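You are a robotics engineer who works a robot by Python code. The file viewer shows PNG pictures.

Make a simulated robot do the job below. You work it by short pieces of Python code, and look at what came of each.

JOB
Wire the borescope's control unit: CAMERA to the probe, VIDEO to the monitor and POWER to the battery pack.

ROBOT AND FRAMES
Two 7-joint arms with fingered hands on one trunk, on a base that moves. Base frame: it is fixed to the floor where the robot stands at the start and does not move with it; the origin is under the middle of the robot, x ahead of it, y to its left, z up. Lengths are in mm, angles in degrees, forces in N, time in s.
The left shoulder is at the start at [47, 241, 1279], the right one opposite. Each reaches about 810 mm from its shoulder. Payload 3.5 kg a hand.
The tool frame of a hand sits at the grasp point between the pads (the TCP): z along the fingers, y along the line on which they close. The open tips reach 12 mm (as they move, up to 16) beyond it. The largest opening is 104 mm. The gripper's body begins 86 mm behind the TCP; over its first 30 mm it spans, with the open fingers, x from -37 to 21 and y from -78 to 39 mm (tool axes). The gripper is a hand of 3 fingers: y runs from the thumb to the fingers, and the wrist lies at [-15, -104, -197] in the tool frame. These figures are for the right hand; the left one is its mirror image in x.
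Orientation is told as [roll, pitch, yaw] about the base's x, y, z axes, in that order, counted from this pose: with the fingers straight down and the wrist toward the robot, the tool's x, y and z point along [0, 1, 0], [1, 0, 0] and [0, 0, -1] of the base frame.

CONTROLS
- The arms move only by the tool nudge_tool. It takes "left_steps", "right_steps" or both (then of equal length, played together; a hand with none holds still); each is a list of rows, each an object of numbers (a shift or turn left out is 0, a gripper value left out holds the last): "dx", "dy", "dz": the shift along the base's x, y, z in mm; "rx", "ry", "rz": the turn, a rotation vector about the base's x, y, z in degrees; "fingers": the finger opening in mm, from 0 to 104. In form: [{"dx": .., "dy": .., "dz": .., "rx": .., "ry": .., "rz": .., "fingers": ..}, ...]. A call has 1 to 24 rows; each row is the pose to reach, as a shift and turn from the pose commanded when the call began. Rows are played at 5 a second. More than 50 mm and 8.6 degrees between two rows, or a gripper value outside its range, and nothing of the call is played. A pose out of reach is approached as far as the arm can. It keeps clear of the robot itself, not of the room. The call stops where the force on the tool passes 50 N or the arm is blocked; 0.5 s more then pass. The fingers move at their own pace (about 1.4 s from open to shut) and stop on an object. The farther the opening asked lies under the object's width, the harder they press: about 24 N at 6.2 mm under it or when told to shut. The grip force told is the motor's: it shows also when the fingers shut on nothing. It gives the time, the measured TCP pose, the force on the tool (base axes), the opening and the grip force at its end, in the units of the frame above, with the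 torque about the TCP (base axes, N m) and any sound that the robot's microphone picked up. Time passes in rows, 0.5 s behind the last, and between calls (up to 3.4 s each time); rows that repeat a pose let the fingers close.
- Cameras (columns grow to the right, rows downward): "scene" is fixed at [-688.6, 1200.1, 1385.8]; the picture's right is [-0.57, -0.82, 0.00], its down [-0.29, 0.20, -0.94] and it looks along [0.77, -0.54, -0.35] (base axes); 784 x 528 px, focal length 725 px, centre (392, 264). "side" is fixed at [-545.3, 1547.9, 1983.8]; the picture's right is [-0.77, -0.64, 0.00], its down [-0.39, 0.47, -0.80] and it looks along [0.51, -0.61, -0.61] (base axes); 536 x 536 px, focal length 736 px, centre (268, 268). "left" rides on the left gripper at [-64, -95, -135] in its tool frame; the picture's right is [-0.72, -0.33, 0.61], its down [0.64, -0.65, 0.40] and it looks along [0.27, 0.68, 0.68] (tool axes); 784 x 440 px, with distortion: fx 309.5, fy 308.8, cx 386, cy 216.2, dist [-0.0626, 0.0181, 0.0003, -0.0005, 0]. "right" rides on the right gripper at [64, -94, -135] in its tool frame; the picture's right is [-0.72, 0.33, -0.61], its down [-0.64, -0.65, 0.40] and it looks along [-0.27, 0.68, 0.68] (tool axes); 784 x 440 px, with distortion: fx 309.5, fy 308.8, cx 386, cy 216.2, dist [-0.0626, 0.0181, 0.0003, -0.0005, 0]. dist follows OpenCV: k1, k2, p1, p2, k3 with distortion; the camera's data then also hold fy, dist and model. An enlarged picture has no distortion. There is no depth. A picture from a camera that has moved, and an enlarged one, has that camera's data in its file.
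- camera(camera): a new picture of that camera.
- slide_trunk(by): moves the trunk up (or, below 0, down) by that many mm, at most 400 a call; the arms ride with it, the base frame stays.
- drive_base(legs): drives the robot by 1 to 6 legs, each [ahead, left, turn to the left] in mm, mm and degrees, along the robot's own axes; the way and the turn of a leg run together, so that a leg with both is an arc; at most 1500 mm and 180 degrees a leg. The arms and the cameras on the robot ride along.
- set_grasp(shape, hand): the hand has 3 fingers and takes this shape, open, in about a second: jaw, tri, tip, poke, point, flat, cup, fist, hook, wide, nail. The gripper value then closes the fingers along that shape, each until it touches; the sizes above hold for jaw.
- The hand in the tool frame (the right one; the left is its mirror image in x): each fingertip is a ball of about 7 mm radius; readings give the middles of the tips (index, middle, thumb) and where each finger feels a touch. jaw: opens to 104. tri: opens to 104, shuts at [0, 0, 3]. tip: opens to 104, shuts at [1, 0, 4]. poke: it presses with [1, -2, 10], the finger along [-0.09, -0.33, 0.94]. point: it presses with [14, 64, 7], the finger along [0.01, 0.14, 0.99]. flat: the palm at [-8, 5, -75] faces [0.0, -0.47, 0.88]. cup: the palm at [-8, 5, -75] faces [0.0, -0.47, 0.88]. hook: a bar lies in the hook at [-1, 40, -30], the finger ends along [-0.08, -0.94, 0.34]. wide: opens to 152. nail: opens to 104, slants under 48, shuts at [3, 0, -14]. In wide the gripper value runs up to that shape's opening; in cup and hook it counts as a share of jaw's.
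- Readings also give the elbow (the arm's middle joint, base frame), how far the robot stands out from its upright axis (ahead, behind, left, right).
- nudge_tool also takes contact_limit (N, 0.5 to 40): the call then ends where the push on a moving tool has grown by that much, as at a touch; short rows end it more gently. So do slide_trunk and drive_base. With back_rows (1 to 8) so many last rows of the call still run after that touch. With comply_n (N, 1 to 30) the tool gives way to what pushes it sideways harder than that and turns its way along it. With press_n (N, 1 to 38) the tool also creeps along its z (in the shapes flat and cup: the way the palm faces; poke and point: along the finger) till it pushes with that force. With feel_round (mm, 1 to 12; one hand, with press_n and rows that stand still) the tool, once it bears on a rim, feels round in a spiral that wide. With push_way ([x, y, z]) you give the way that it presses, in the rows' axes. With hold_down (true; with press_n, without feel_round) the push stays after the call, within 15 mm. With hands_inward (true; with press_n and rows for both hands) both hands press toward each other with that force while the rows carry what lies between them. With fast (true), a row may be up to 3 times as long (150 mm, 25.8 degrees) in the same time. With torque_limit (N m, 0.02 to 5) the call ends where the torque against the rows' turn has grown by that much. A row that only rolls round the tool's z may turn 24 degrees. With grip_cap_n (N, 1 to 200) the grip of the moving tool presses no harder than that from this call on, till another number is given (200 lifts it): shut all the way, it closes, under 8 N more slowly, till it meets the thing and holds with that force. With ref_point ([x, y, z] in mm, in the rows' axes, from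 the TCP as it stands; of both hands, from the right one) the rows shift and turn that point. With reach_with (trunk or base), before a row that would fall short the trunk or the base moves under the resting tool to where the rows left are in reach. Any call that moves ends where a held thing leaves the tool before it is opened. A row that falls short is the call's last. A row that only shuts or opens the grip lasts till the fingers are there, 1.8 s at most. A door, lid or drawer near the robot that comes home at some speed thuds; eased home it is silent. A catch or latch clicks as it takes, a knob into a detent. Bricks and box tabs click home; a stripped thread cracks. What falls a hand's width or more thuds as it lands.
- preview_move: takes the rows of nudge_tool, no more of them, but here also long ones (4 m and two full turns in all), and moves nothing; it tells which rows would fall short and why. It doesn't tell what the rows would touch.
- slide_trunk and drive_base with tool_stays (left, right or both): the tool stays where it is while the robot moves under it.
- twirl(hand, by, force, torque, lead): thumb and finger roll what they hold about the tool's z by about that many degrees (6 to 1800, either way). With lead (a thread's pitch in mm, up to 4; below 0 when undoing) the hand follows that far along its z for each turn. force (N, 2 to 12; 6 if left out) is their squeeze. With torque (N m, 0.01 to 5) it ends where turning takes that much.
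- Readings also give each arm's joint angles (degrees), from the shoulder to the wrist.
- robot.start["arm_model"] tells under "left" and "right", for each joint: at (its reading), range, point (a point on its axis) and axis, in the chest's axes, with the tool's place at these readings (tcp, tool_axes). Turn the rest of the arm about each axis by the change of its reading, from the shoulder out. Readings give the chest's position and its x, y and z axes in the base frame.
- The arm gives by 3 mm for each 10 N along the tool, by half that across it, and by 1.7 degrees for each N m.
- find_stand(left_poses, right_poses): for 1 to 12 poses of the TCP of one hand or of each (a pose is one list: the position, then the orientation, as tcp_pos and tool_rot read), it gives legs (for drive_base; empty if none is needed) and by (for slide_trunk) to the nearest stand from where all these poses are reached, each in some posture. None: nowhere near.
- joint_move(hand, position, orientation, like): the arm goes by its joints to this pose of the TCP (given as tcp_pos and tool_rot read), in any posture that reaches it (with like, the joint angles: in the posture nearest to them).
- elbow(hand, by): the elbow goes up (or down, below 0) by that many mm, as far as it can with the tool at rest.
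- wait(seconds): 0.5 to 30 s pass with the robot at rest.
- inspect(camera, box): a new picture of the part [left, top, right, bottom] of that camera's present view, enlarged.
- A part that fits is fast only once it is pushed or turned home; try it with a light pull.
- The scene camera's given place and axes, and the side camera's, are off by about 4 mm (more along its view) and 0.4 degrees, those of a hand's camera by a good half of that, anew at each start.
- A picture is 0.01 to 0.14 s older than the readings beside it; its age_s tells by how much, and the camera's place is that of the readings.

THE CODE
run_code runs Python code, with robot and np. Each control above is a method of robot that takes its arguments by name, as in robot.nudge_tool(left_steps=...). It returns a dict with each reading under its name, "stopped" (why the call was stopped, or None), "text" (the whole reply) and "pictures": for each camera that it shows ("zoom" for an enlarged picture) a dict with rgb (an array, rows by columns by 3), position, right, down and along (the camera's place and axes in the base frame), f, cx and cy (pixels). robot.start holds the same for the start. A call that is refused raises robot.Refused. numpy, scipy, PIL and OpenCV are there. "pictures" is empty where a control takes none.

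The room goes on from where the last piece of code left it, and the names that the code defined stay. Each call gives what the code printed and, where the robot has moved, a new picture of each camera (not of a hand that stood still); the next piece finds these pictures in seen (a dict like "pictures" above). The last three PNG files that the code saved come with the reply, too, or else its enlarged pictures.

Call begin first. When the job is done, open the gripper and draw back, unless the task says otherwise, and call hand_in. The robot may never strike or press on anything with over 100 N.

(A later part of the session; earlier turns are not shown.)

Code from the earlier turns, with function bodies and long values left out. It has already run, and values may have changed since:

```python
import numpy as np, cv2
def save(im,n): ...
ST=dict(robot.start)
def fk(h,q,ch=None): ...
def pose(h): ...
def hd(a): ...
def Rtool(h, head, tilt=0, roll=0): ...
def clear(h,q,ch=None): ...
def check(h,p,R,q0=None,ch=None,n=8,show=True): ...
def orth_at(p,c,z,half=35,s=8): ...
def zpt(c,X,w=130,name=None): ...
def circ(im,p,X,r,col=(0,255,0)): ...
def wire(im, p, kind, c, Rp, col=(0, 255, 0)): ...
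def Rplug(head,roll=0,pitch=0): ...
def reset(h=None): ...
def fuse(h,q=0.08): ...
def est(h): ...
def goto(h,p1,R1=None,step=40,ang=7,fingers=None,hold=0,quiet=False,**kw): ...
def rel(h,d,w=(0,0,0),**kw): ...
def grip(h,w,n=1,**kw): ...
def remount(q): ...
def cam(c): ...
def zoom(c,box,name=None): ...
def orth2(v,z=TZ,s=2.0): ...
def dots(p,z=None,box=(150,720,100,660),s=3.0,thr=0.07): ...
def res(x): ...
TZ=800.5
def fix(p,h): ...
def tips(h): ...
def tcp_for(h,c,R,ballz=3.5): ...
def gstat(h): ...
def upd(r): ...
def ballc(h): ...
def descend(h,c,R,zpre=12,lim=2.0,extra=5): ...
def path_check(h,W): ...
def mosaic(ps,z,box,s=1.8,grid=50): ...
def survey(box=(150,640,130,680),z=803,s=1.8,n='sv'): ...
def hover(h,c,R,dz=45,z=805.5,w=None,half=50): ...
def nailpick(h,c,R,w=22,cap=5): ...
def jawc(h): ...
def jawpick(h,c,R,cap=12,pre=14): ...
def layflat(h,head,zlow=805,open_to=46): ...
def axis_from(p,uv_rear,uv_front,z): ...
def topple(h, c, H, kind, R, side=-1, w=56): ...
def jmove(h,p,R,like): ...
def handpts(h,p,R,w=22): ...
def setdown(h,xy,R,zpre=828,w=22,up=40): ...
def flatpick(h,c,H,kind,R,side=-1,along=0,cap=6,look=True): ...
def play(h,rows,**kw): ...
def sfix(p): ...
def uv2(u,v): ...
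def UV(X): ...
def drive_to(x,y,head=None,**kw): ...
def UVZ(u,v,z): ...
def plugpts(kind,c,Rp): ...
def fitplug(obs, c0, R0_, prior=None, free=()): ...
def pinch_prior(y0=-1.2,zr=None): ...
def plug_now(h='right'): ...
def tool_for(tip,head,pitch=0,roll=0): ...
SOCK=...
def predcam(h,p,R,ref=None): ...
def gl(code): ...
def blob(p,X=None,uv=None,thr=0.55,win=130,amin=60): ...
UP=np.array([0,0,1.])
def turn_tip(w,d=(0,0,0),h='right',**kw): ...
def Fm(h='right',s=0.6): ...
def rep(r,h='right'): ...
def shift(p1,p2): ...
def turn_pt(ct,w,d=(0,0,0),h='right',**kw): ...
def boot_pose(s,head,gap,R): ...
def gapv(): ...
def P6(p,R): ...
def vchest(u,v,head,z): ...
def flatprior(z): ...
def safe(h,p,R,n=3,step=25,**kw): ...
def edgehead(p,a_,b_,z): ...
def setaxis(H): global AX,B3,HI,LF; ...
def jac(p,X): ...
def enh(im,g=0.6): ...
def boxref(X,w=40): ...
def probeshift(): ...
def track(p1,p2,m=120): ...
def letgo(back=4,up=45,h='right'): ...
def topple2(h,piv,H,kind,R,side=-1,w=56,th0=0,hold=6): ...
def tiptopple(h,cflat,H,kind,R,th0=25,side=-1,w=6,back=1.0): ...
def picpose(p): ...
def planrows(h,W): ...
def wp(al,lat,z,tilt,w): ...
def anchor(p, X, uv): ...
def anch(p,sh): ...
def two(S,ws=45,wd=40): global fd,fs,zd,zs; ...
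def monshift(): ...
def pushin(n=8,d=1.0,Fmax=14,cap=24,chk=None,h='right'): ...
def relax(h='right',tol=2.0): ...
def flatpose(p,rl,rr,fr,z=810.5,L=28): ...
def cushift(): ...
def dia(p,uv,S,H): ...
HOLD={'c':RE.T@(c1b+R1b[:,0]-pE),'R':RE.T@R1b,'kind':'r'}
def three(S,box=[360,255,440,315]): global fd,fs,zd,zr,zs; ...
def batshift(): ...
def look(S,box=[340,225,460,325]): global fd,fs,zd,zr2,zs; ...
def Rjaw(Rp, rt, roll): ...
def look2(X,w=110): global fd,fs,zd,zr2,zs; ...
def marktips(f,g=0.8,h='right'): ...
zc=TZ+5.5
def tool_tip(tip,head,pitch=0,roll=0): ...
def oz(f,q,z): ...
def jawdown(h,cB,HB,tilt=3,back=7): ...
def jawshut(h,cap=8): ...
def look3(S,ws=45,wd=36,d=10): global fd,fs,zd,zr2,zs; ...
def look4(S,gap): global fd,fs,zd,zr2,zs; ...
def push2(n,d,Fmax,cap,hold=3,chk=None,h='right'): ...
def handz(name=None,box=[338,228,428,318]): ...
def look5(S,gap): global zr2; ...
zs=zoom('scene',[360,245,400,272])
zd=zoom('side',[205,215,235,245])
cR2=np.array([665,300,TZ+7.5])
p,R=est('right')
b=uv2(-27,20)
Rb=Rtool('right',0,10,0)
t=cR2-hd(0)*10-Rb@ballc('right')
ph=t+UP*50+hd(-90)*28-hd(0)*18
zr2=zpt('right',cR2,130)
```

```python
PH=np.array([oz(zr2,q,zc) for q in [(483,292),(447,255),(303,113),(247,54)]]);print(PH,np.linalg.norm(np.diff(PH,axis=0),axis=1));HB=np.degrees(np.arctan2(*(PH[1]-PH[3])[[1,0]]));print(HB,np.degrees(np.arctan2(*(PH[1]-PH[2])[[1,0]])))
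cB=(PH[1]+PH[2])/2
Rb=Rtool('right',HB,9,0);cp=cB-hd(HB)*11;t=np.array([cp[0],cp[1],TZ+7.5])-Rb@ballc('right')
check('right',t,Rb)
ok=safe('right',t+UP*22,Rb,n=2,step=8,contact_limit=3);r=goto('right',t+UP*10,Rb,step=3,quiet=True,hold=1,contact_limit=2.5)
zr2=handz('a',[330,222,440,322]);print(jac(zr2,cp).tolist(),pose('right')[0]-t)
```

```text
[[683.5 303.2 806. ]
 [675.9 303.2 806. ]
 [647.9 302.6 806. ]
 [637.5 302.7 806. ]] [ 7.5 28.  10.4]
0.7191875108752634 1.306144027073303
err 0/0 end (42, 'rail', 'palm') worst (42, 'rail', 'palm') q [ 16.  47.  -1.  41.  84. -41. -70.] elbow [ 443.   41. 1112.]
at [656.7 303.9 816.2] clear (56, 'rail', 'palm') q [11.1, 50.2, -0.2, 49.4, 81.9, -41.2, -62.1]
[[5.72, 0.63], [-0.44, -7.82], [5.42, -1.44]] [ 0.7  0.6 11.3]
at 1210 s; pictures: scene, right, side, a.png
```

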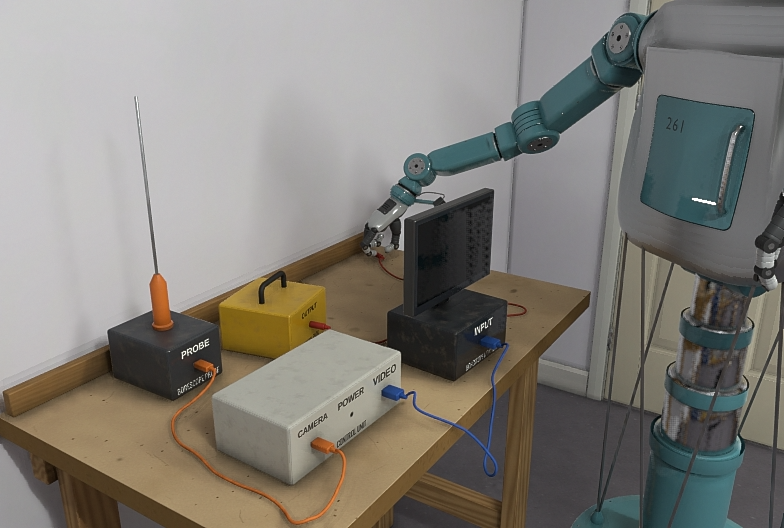

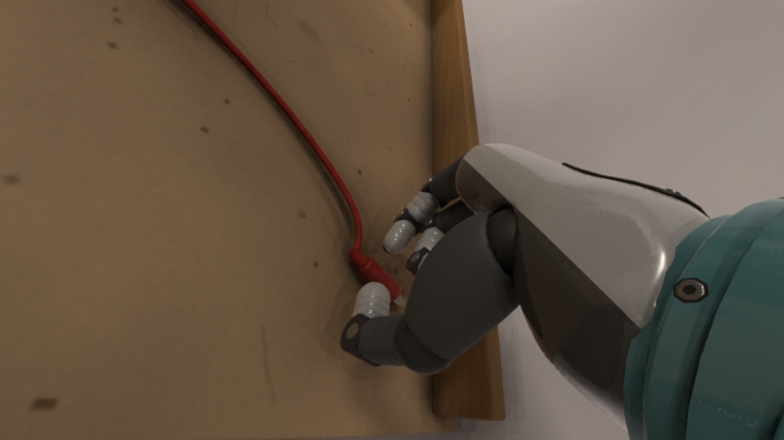

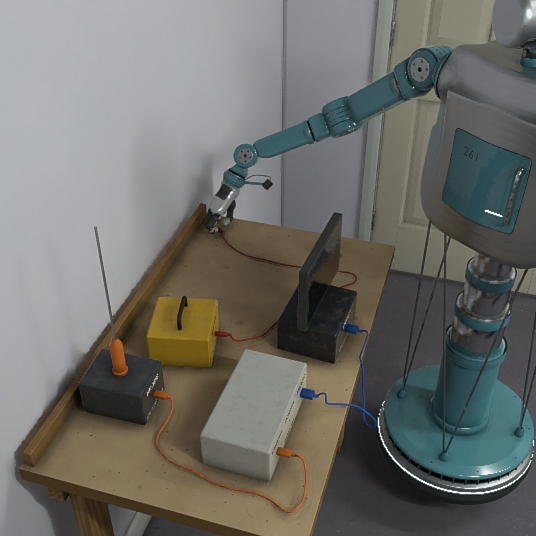

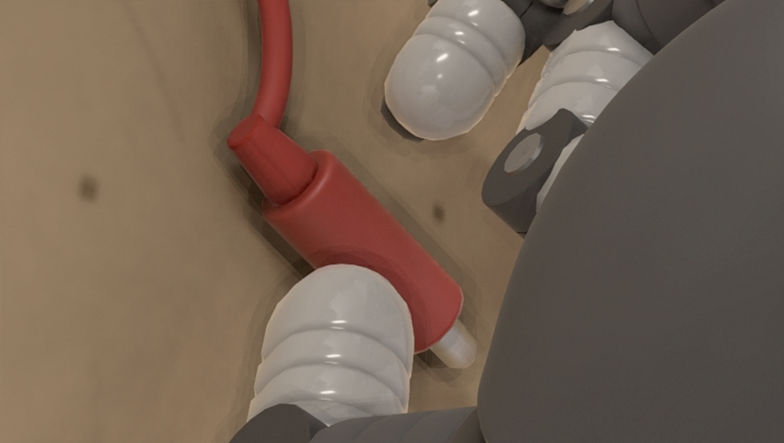

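```python
r=rel('right',hd(HB)*2+hd(HB+90)*2,step=2,quiet=True)
r=rel('right',-UP*15,step=1.5,quiet=True,contact_limit=2.0);gstat('right')
zr2=handz('a',[330,222,440,322])
```

```text
t1213 stopped=stopped in row 9 (right hand): the force on the tool changed by as much as was asked; the commanded pose now lies on the row's line, as far along as the tool got
 right pos [657.8, 304.4, 794.1] rot [-9.3, -0.1, 90.5] F [0.3, -0.5, 0.0] M [0.02, 0.04, -0.03] w 23.9 gf 0.1 elbow [443.6, 44.4, 1111.3] q [16.8, 46.8, -0.4, 39.9, 83.2, -40.8, -70.8]
 right_touch: [[6.3, 15.3, -6.7], None, None]
 grip w 23.9 gf 0.1 tips [[2.1, 19.0, -14.2], [-8.5, -4.6, -47.4], [2.4, -20.1, -15.3]] touch [[6.3, 15.3, -6.7], None, None] F [0.3, -0.5, 0.0]
at 1213 s; pictures: scene, right, side, a.png
```

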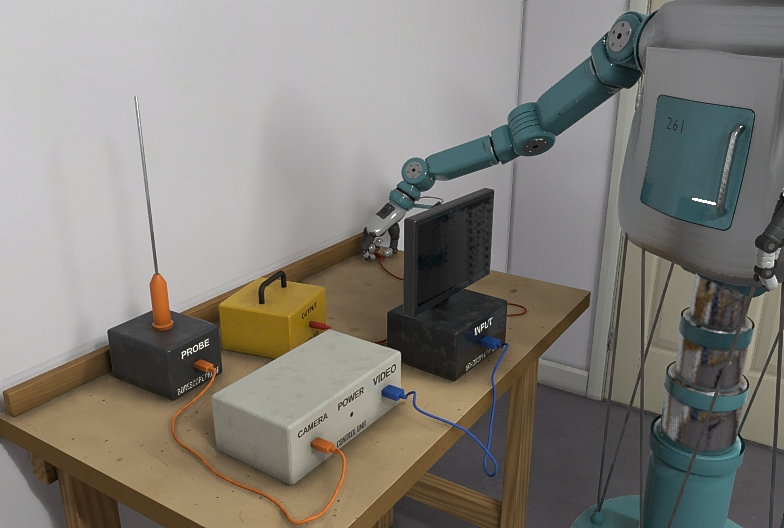

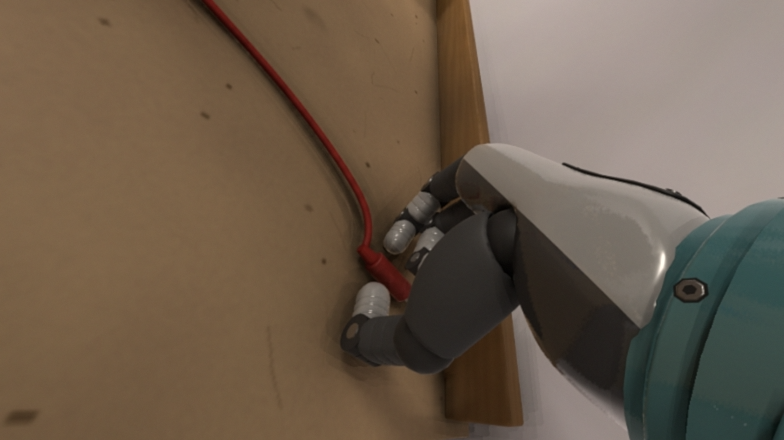

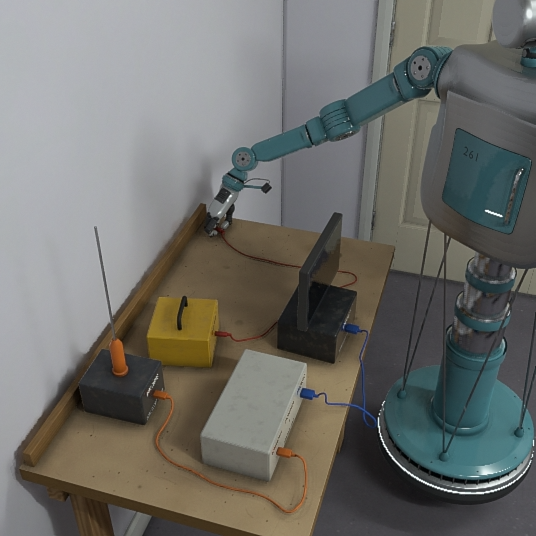

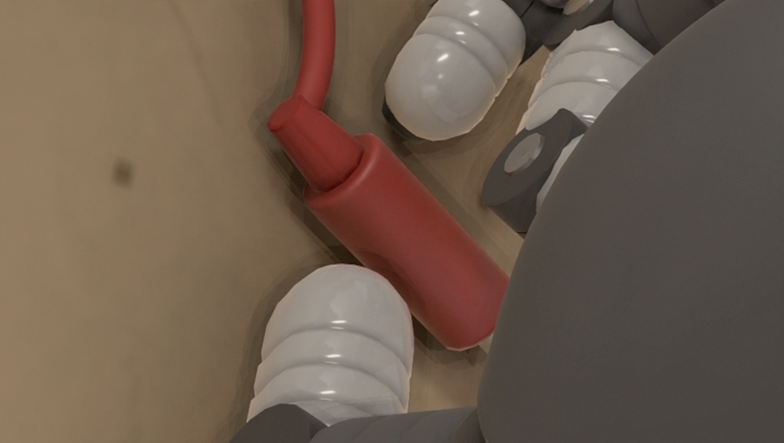

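```python
play('right',[{'fingers':24}]*4,press_n=3,push_way=[0,0,-1]);gstat('right')
r=play('right',[{'fingers':0}]*8,press_n=3,push_way=[0,0,-1],grip_cap_n=5);gstat('right');reset('right');print(pose('right')[0])
h0=handz()
r=rel('right',UP*8,step=2,quiet=True,hold=2);gstat('right')
for cap in (9,13):
    r=grip('right',0,6,grip_cap_n=cap);gstat('right')
    if r['stopped'] or ST['right_width']<3:break
h1=handz();save(np.hstack([enh(h0['rgb'],0.7),enh(h1['rgb'],0.7)]),'a')
```

```text
grip w 24.5 gf 0.0 tips [[2.1, 19.0, -14.2], [-8.5, -4.6, -47.4], [2.4, -20.1, -15.3]] touch [[6.1, 14.8, -6.9], None, None] F [-0.5, 0.0, 4.0]
 grip w 7.5 gf 5.1 tips [[3.8, 8.9, -14.0], [-9.2, -2.1, -55.8], [3.1, -13.4, -15.1]] touch [[4.4, 7.9, -9.3], None, [2.6, -6.8, -14.4]] F [0.0, -0.7, 3.4]
[658.4 304.5 793.2]
 grip w 7.2 gf 4.8 tips [[3.1, 8.7, -13.3], [-9.2, -2.1, -55.8], [3.1, -13.4, -15.1]] touch [[3.3, 4.3, -14.2], None, [2.5, -6.6, -14.3]] F [-0.1, 0.0, -0.4]
 grip w 5.7 gf 8.9 tips [[4.1, 8.2, -15.0], [-8.1, -2.3, -59.2], [2.9, -13.4, -14.7]] touch [[3.1, 3.6, -11.0], None, [3.5, -7.8, -13.4]] F [-0.4, -0.1, -0.6]
 grip w 5.3 gf 5.7 tips [[3.4, 8.0, -12.9], [-8.1, -2.3, -59.2], [2.7, -13.8, -13.9]] touch [[2.9, 5.1, -12.2], None, [2.5, -6.8, -13.6]] F [0.6, 0.2, -0.4]
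at 1220 s; pictures: scene, right, side, a.png
```

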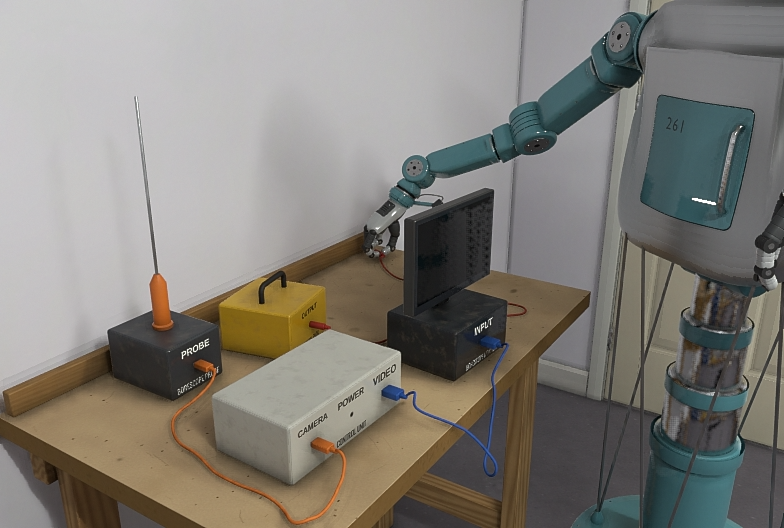

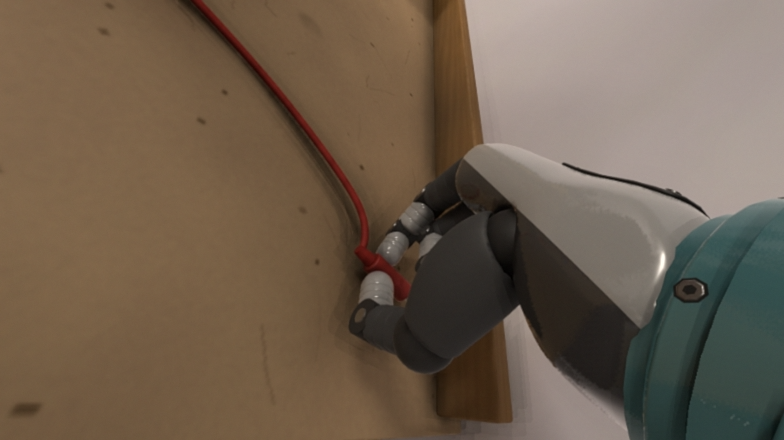

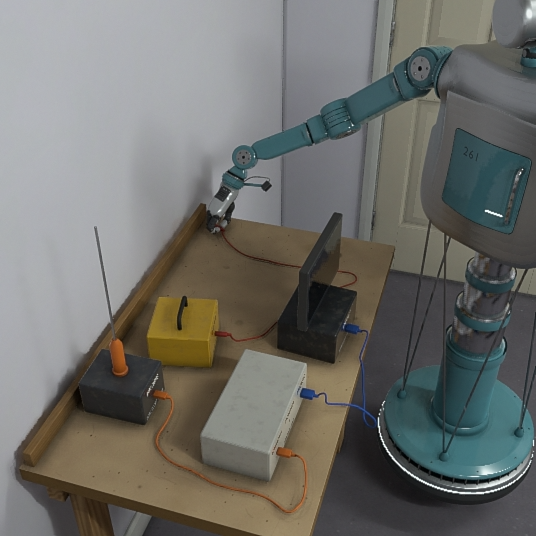

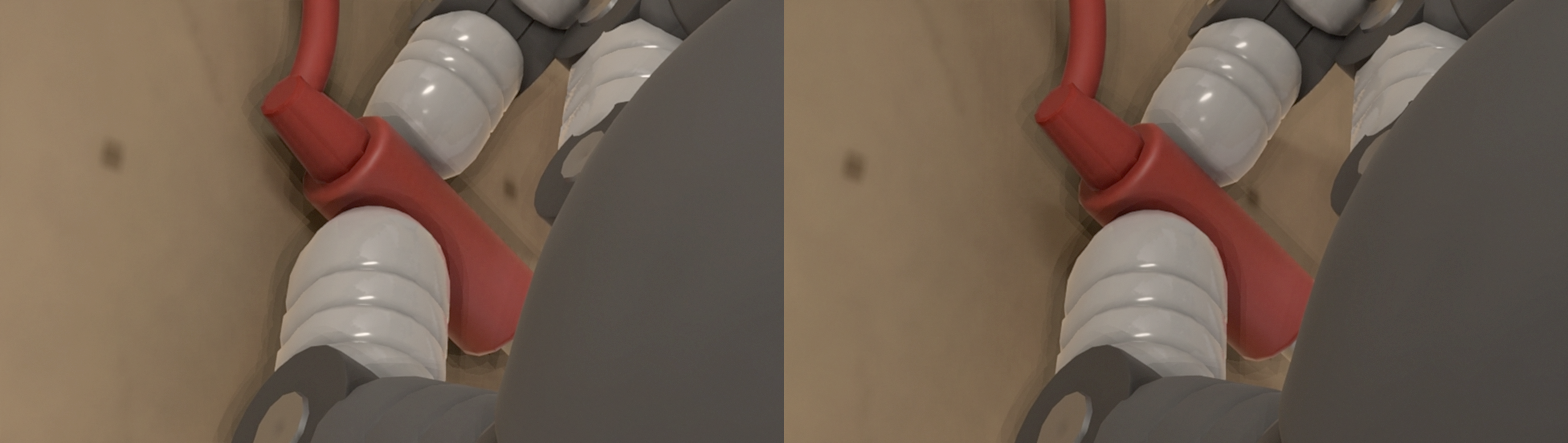

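```python
r=rel('right',-UP*9,step=1.5,quiet=True,contact_limit=2.0)
grip('right',22,4,grip_cap_n=5)
p,R=est('right');bc=p+R@ballc('right');Rb=Rtool('right',HB,7,2.5)
goto('right',bc+UP*2-hd(HB)*0.5-Rb@ballc('right'),Rb,step=1,ang=1,quiet=True,hold=1)
r=rel('right',-UP*5,step=1,quiet=True,contact_limit=2.0);gstat('right')
zr2=handz('a',[330,222,440,322])
```

```text
t1222 stopped=stopped in row 6 (right hand): the force on the tool changed by as much as was asked; the commanded pose now lies on the row's line, as far along as the tool got
 right pos [658.3, 304.8, 793.3] rot [-9.4, 0.1, 90.4] F [-0.3, 0.5, 0.6] M [-0.03, 0.04, -0.01] w 5.3 gf 7.5 elbow [444.0, 45.2, 1111.8] q [16.7, 46.9, -0.2, 39.8, 83.2, -41.0, -71.0]
 right_touch: [[2.4, 4.0, -12.2], None, [3.2, -7.6, -13.0]]
t1226 stopped=stopped in row 4 (right hand): the force on the tool changed by as much as was asked; the commanded pose now lies on the row's line, as far along as the tool got
 right pos [656.6, 304.8, 793.9] rot [-6.7, -2.5, 90.9] F [0.2, 0.7, 0.0] M [0.02, -0.03, -0.01] w 22.8 gf 0.0 elbow [442.2, 54.0, 1109.0] q [19.0, 45.9, 2.5, 34.6, 87.5, -43.8, -78.3]
 grip w 22.8 gf 0.0 tips [[2.3, 18.1, -14.3], [-8.2, -4.0, -47.8], [2.8, -19.3, -14.5]] touch None F [0.2, 0.7, 0.0]
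at 1226 s; pictures: scene, right, side, a.png
```

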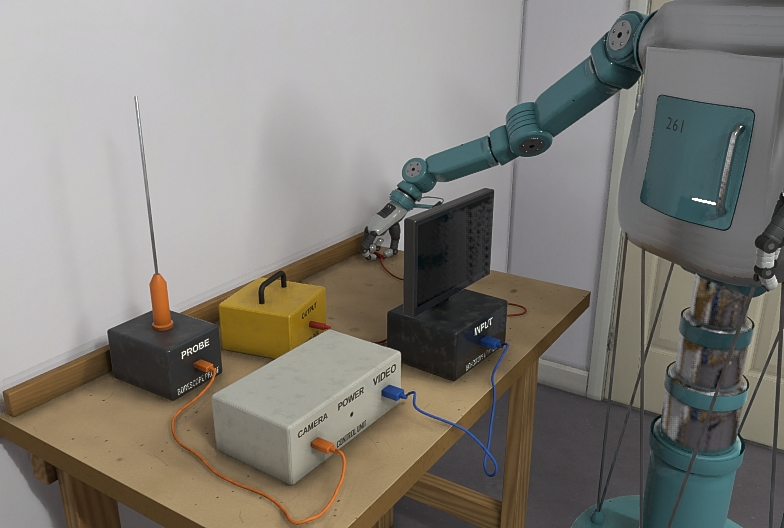

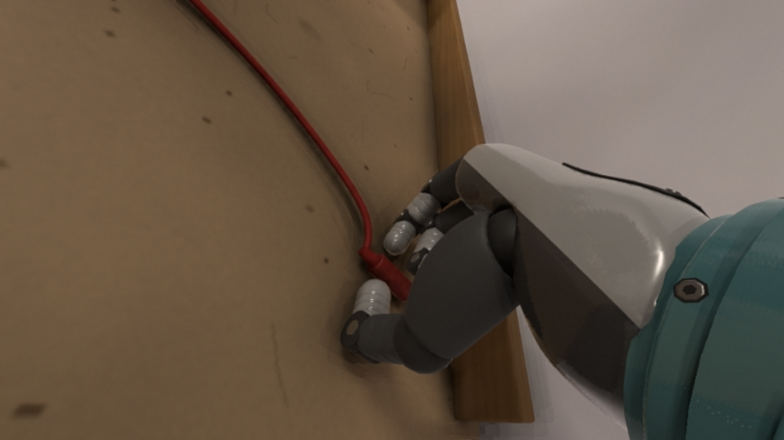

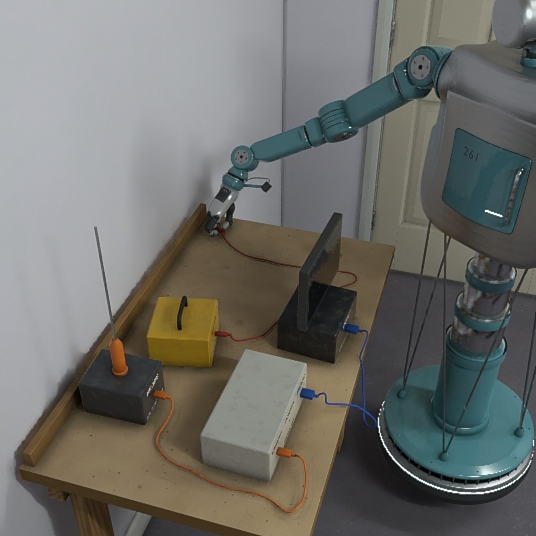

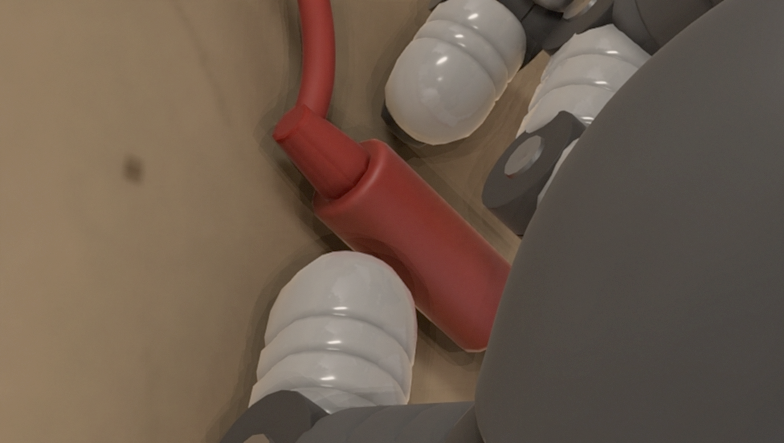

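```python
rel('right',hd(HB)*0.7+UP*0.3,step=1,quiet=True)
play('right',[{'fingers':22}]*5,press_n=4,push_way=[0,0,-1]);gstat('right')
r=play('right',[{'fingers':0}]*8,press_n=4,push_way=[0,0,-1],grip_cap_n=5);gstat('right');print(pose('right')[0])
r=play('right',[{'fingers':0}]*6,press_n=4,push_way=[0,0,-1],grip_cap_n=14);gstat('right');reset('right');print(pose('right')[0])
h0=handz()
r=rel('right',UP*8,step=2,quiet=True,hold=2);gstat('right')
r=grip('right',0,12);gstat('right')
h1=handz();save(np.hstack([enh(h0['rgb'],0.7),enh(h1['rgb'],0.7)]),'a')
```

```text
grip w 22.8 gf 0.0 tips [[2.3, 18.1, -14.3], [-8.2, -4.0, -47.8], [2.6, -18.0, -15.8]] touch [[6.0, 13.8, -7.7], None, [5.3, -19.5, -8.0]] F [-0.5, -0.9, 4.6]
 grip w 8.5 gf 4.6 tips [[3.9, 9.9, -13.5], [-7.4, -4.2, -53.8], [3.9, -12.9, -16.0]] touch [[5.2, 6.9, -10.7], None, [3.8, -7.8, -14.3]] F [0.6, -1.1, 5.0]
[657.5 304.8 791.8]
 grip w 5.9 gf 13.9 tips [[4.9, 9.3, -14.0], [-7.9, -2.9, -58.4], [1.4, -11.9, -16.0]] touch [[4.0, 5.5, -11.9], None, [3.0, -7.1, -15.2]] F [0.6, 0.7, 2.8]
[657.2 305.  793.8]
 grip w 5.5 gf 13.8 tips [[4.9, 9.3, -14.0], [-7.7, -2.1, -57.6], [2.8, -11.9, -16.4]] touch [[3.3, 3.0, -13.2], None, [3.4, -7.2, -14.1]] F [0.1, -0.4, -0.5]
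 grip w 5.5 gf 14.4 tips [[5.1, 9.3, -13.9], [-7.8, -1.9, -59.1], [4.0, -11.7, -16.0]] touch [[3.7, 3.8, -13.1], None, [4.5, -6.9, -13.9]] F [-0.1, -0.2, 0.5]
at 1235 s; pictures: scene, right, side, a.png
```

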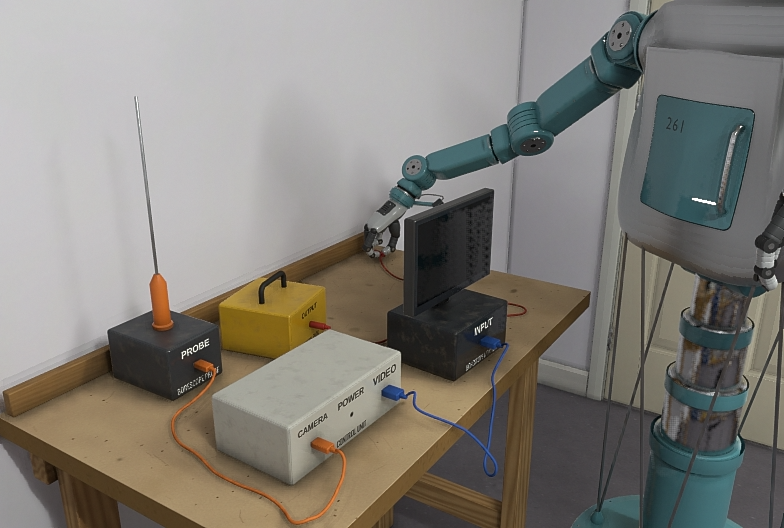

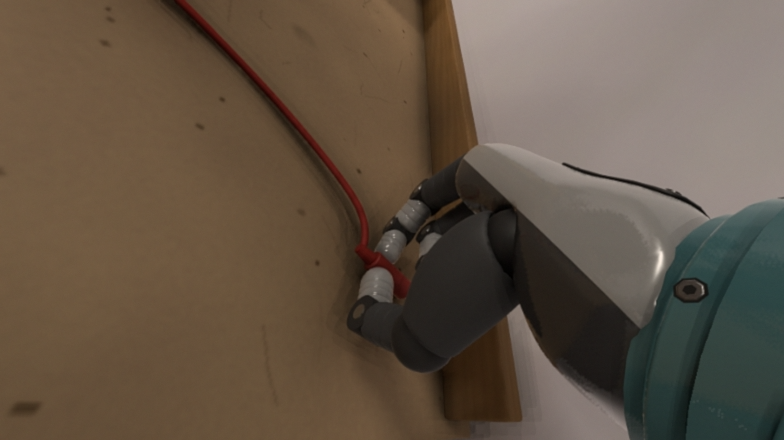

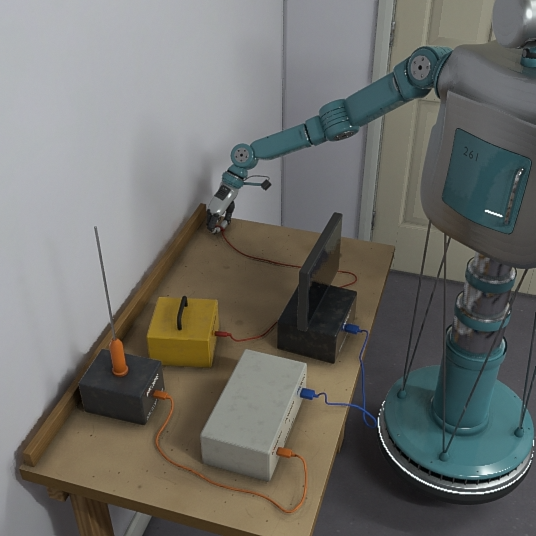

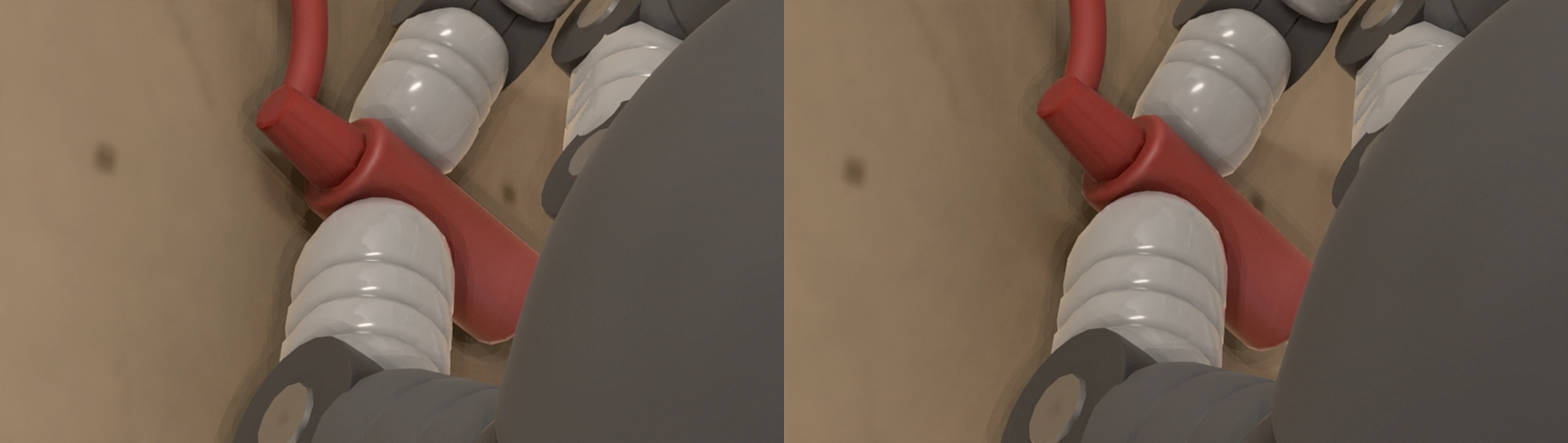

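```python
HOLD.update(c=np.array([-8.5,-1.7,-12.3]),R=Rtool('right',0,7,2.5).T@Rplug(1.5,0,0))
def Rc_(H):return Rplug(H,0,0)@HOLD['R'].T
q=check('right',UVZ(600,100,900),Rc_(10));q=check('right',UVZ(490,130,1000),Rc_(20),q);q=check('right',UVZ(490,130,1090),Rc_(20),q)
for (u,v,hh) in [(-28,150,80),(-28,280,80),(-28,430,80),(-120,430,80),(-230,430,80)]:
    ch=vchest(u,v,hh,1305);print((u,v),clear('right',q,ch),UV(fk('right',q,ch)[0]))
SP=SOCK['POW'];print(UV(SP))
for (u,v,hh,z) in [(-230,580,80,1305),(-230,520,80,1305),(-200,595,72,1305),(-230,480,80,1305),(-230,480,80,1378)]:
    ch=vchest(u,v,hh,z);p1,R1=tool_tip(SP-hd(20.7)*10,20.7);print(u,v,hh,z,end=' ')
    q1=check('right',p1+UP*200-hd(20.7)*30,R1,q,ch=ch,show=False);check('right',p1,R1,q1,ch=ch)
```

```text
err 0/0 end (154, 'table', 'palm') worst (62, 'rail', 'palm') q [-16.  58.   8.  98.  66. -42. -23.] elbow [ 464.  -62. 1150.]
err 0/0 end (142, 'screen', 'palm') worst (142, 'screen', 'palm') q [-27.  62.  22. 128.  61. -55.  -6.] elbow [ 473.  -82. 1179.]
err 0/0 end (168, 'screen', 'palm') worst (143, 'screen', 'palm') q [-25.  67.  36. 132.  73. -68.  -3.] elbow [ 488.  -69. 1206.]
(-28, 150) (133, 'screen', 'palm') [489. 258.]
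(-28, 280) (118, 'screen', 'cam') [489. 388.]
(-28, 430) (108, 'screen', 'upper') [489. 538.]
(-120, 430) (83, 'screen', 'palm') [397. 538.]
(-230, 430) (96, 'screen', 'palm') [287. 538.]
[332. 680.]
-230 580 80 1305 err 0/0 end (18, 'cu', 'palm') worst (18, 'cu', 'palm') q [-17.  51.  -5. 104.  54. -35. -22.] elbow [  42.  369. 1116.]
-230 520 80 1305 err 0/0 end (18, 'cu', 'palm') worst (18, 'cu', 'palm') q [  3.  56. -27.  99.  46. -33.  -5.] elbow [  84.  375. 1124.]
-200 595 72 1305 err 0/0 end (18, 'cu', 'palm') worst (18, 'cu', 'palm') q [ -2.  56. -27. 105.  46. -33. -10.] elbow [  72.  374. 1124.]
-230 480 80 1305 err 70/70 end (56, 'screen', 'wrist') worst (56, 'screen', 'wrist') q [-65. 142.   2. 107. -40. -24. 150.] elbow [  77.  555. 1365.]
-230 480 80 1378 err 0/0 end (18, 'cu', 'palm') worst (18, 'cu', 'palm') q [ 14.  43. -37.  78.  48. -27. -16.] elbow [  59.  386. 1154.]
at 1235 s; pictures: none, as the robot has not moved
```

```python
ok=safe('right',UVZ(690,45,850),Rc_(4),n=1,step=12);gstat('right')
ok=ok and safe('right',UVZ(590,120,900),Rc_(12),n=2,step=20);gstat('right')
h1=handz();save(np.hstack([enh(h0['rgb'],0.7),enh(h1['rgb'],0.7)]),'a')
```

```text
at [623.1 299.6 849.4] clear (95, 'wall', 'palm') q [-2.4, 53.5, 6.0, 66.9, 82.3, -41.7, -51.9]
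 grip w 5.5 gf 14.1 tips [[5.1, 9.3, -13.9], [-7.8, -1.9, -59.1], [4.0, -11.7, -16.0]] touch [[3.6, 4.3, -12.4], None, [4.0, -7.3, -14.1]] F [0.6, -0.3, -0.1]
at [502.7 331.2 898.6] clear (153, 'table', 'palm') q [-12.2, 56.4, 5.8, 98.0, 64.2, -44.1, -23.3]
 grip w 5.5 gf 13.8 tips [[5.4, 8.9, -14.1], [-7.8, -1.9, -59.1], [2.6, -11.3, -16.0]] touch [[4.4, 4.8, -13.2], None, [3.0, -7.0, -13.9]] F [0.1, -0.2, -0.7]
at 1239 s; pictures: scene, right, side, a.png
```

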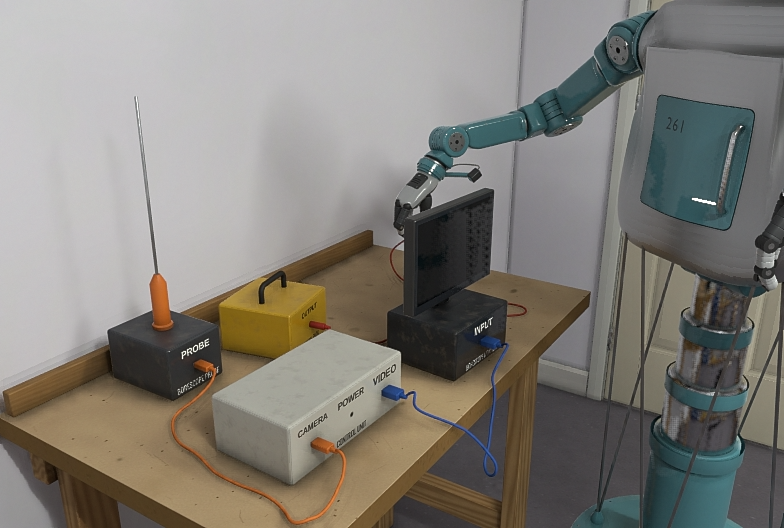

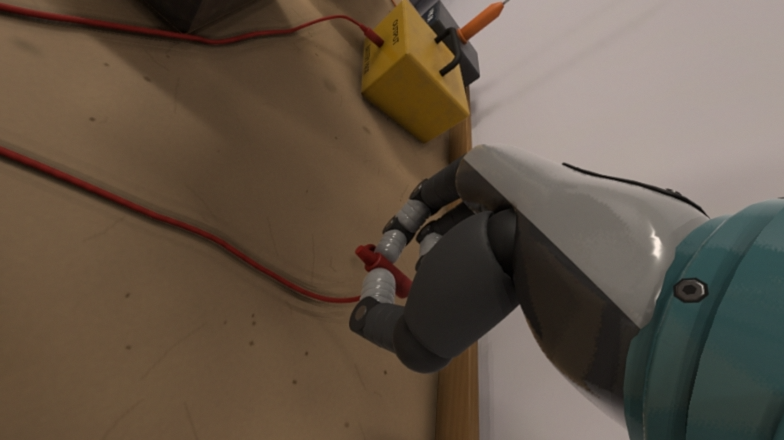

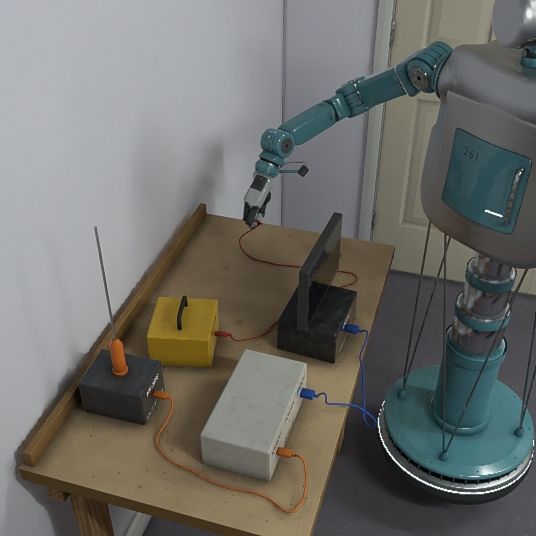

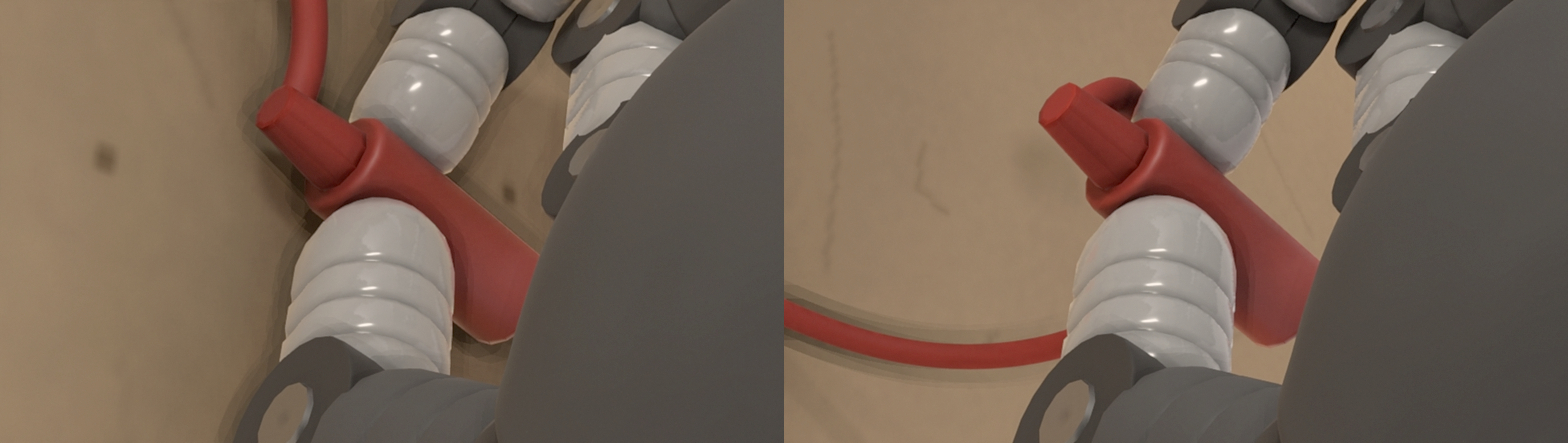

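```python
ok=safe('right',UVZ(505,185,1080),Rc_(20.7),n=3,step=22);gstat('right')
q=ST['right_joint angles']
for (u,v,hh) in [(-28,150,80),(-28,280,80),(-28,375,80),(-120,375,80),(-235,375,80),(-235,520,80)]:
    ch=vchest(u,v,hh,1305);print((u,v),clear('right',q,ch),UV(fk('right',q,ch)[0]))
if ok and ST['right_width']>3:
    b=uv2(-30,230);drive_to(b[0],b[1],None,contact_limit=5);gstat('right')
h1=handz();save(np.hstack([enh(h0['rgb'],0.7),enh(h1['rgb'],0.7)]),'a')
```

```text
at [ 399.   361.9 1079.9] clear (150, 'screen', 'palm') q [5.6, 70.7, 3.4, 123.7, 69.0, -66.0, 0.4]
 grip w 5.5 gf 14.1 tips [[5.3, 7.8, -14.0], [-7.8, -1.9, -59.1], [2.6, -11.3, -16.0]] touch [[4.2, 4.2, -13.1], None, [3.5, -6.9, -13.9]] F [1.2, 0.2, -0.4]
(-28, 150) (120, 'screen', 'cam') [504. 313.]
(-28, 280) (114, 'screen', 'cam') [504. 443.]
(-28, 375) (112, 'screen', 'cam') [504. 538.]
(-120, 375) (80, 'screen', 'palm') [412. 538.]
(-235, 375) (85, 'screen', 'palm') [297. 538.]
(-235, 520) (92, 'screen', 'elbow') [297. 683.]
base [-107.0, 206.8, 79.7] [-22. 232.] None right [319.9, 553.6, 1081.0] [504. 393.]
 grip w 5.5 gf 13.7 tips [[5.3, 7.8, -14.0], [-7.8, -1.9, -59.1], [2.6, -11.3, -16.0]] touch [[4.2, 3.6, -12.6], None, [2.9, -6.9, -13.6]] F [0.4, -0.2, 0.5]
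at 1248 s; pictures: scene, right, left, side, a.png
```

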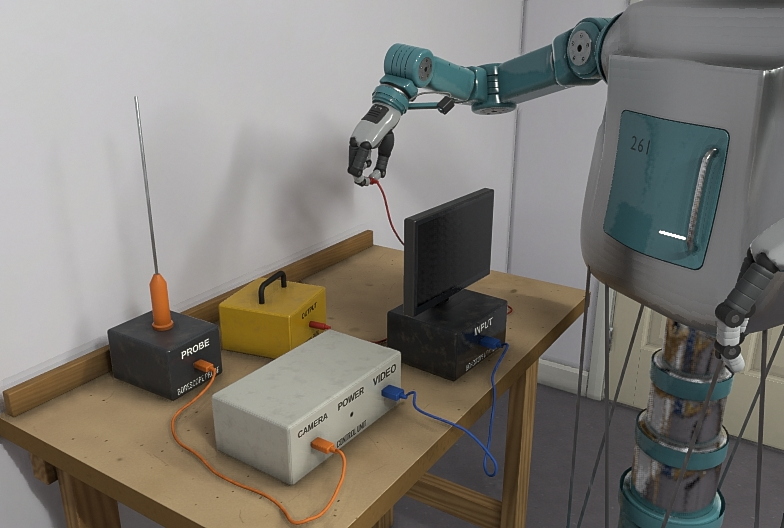

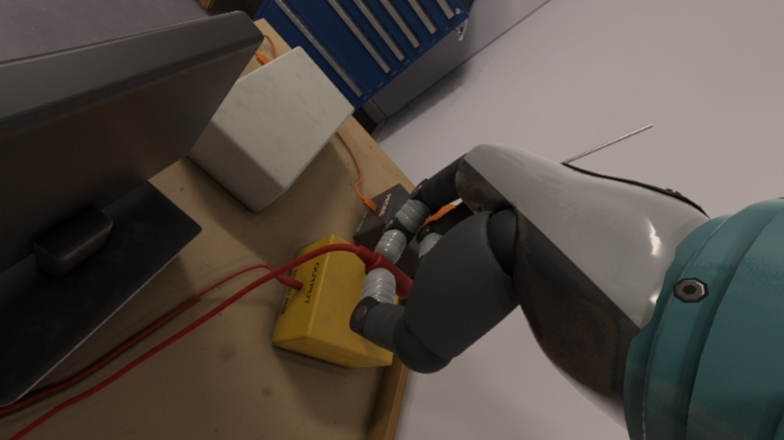

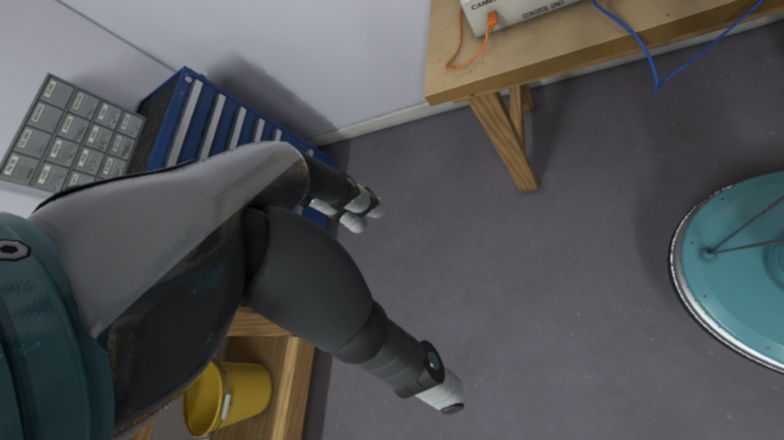

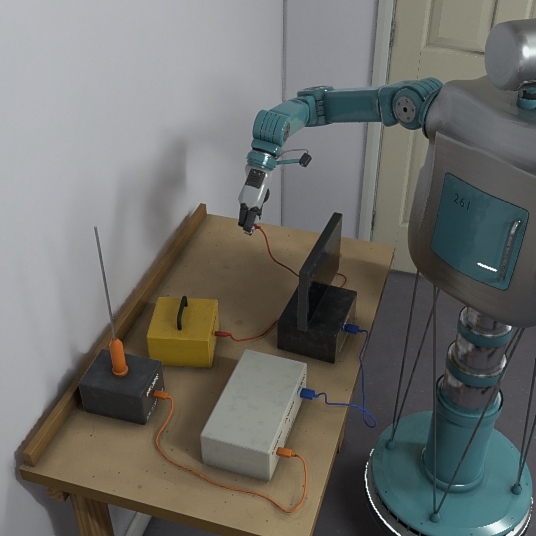

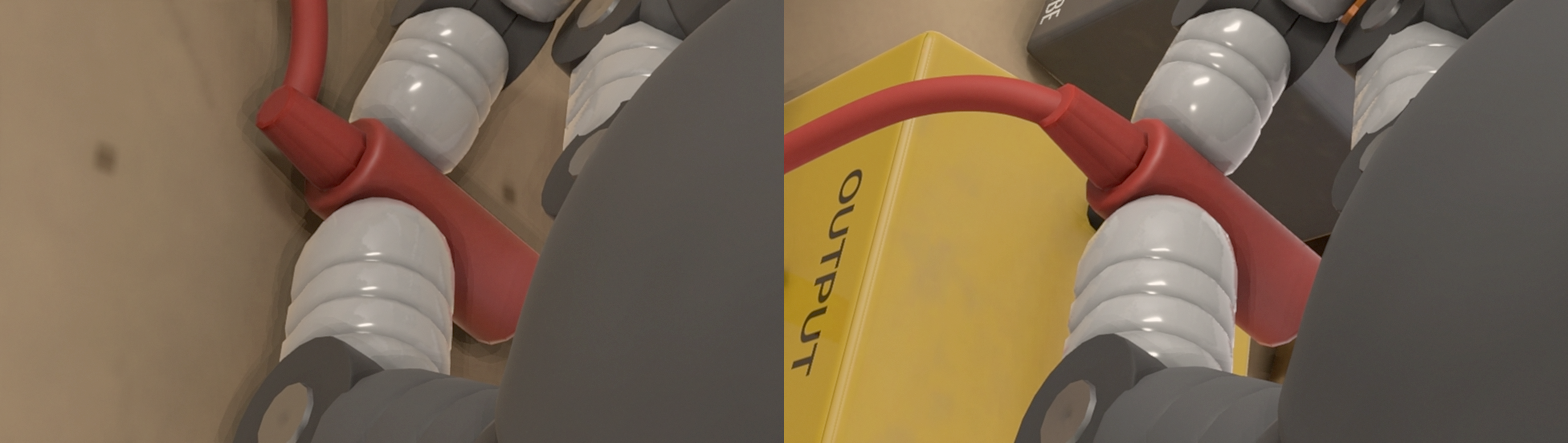

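```python
b=uv2(-38,405);drive_to(b[0],b[1],None,contact_limit=4);gstat('right')
save(enh(zoom('side',[150,190,400,440])['rgb'],0.8),'a')
```

```text
base [-191.0, 359.8, 79.7] [-42. 405.] None right [239.0, 710.5, 1080.6] [488. 569.]
 grip w 5.5 gf 14.0 tips [[5.3, 7.8, -14.0], [-7.8, -1.9, -59.1], [2.6, -11.3, -16.0]] touch [[4.5, 4.4, -12.5], None, [2.6, -6.7, -14.2]] F [-0.1, -0.6, 0.0]
at 1253 s; pictures: scene, right, left, side, a.png
```

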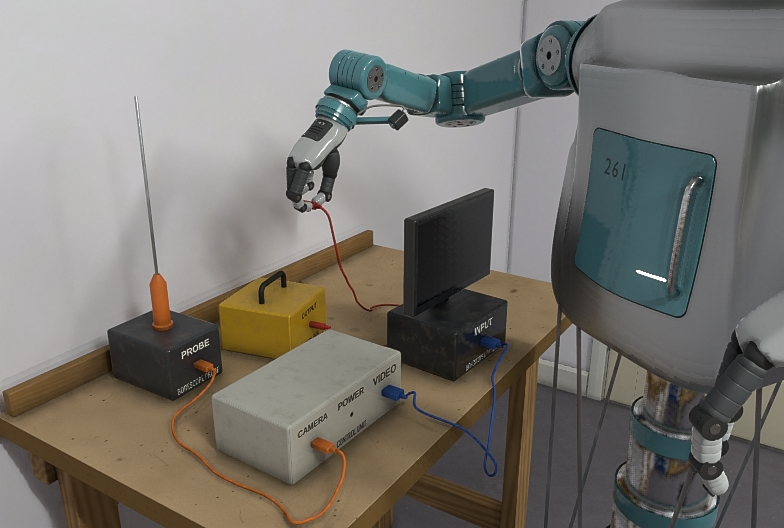

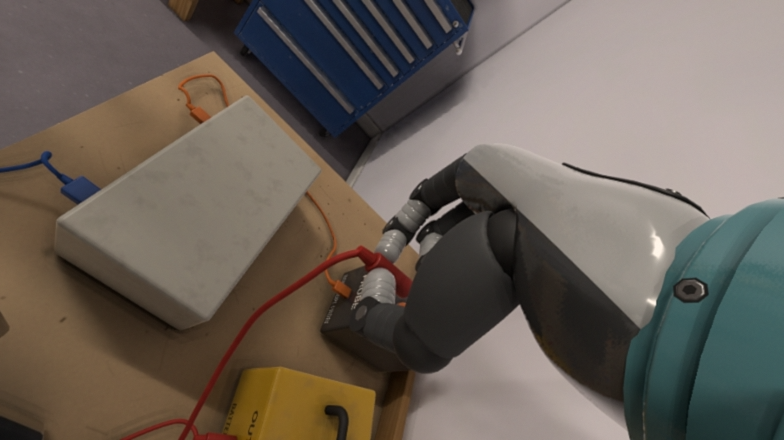

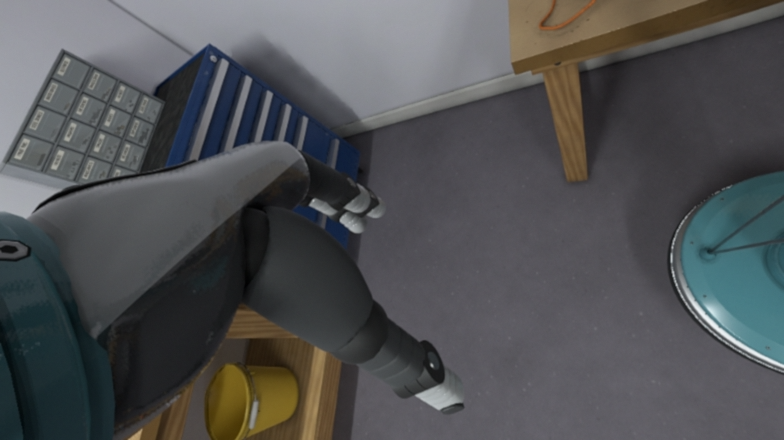

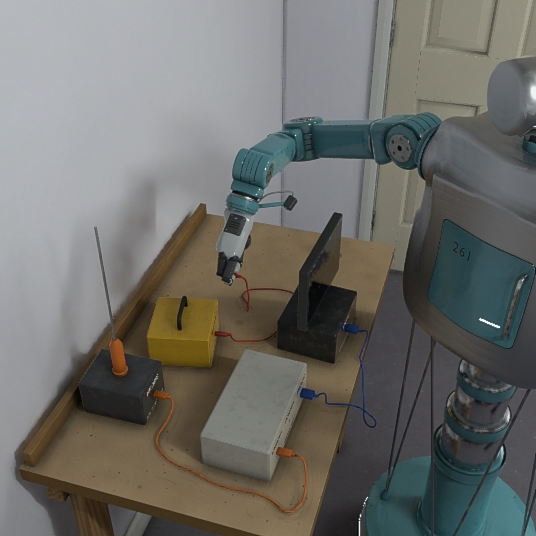

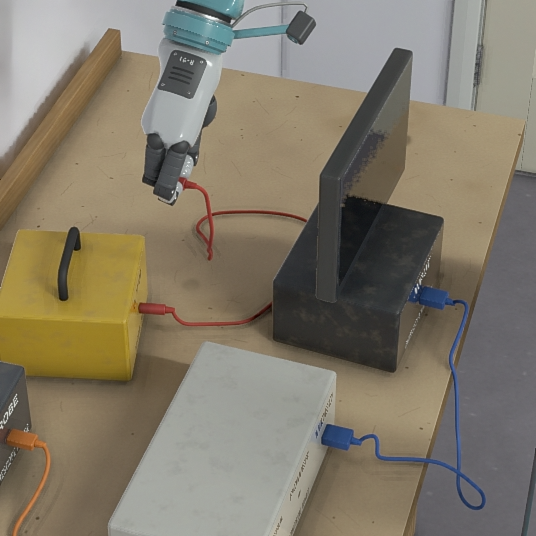

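```python
b=uv2(-150,385);drive_to(b[0],b[1],None,contact_limit=3);gstat('right')
save(enh(zoom('side',[150,190,400,440])['rgb'],0.8),'a')
if ST['right_width']>3:
    b=uv2(-255,385);drive_to(b[0],b[1],None,contact_limit=3);gstat('right')
save(enh(zoom('side',[150,190,400,440])['rgb'],0.8),'b')
```

```text
base [-286.2, 301.7, 79.6] [-152.  387.] None right [143.3, 651.3, 1079.8] [377. 550.]
 grip w 5.5 gf 14.2 tips [[5.3, 7.8, -14.0], [-7.8, -1.9, -59.1], [2.6, -11.3, -16.0]] touch [[3.7, 4.1, -13.1], None, [3.3, -6.4, -13.8]] F [0.2, -0.4, -0.1]
base [-380.5, 257.8, 80.2] [-256.  382.] None right [48.5, 610.9, 1080.5] [274. 548.]
 grip w 5.5 gf 14.0 tips [[5.3, 7.8, -14.0], [-7.8, -1.9, -59.1], [2.6, -11.3, -16.0]] touch [[4.0, 3.6, -13.2], None, [3.1, -6.9, -15.0]] F [0.8, -0.3, -0.2]
at 1258 s; pictures: scene, right, left, side, a.png, b.png
```

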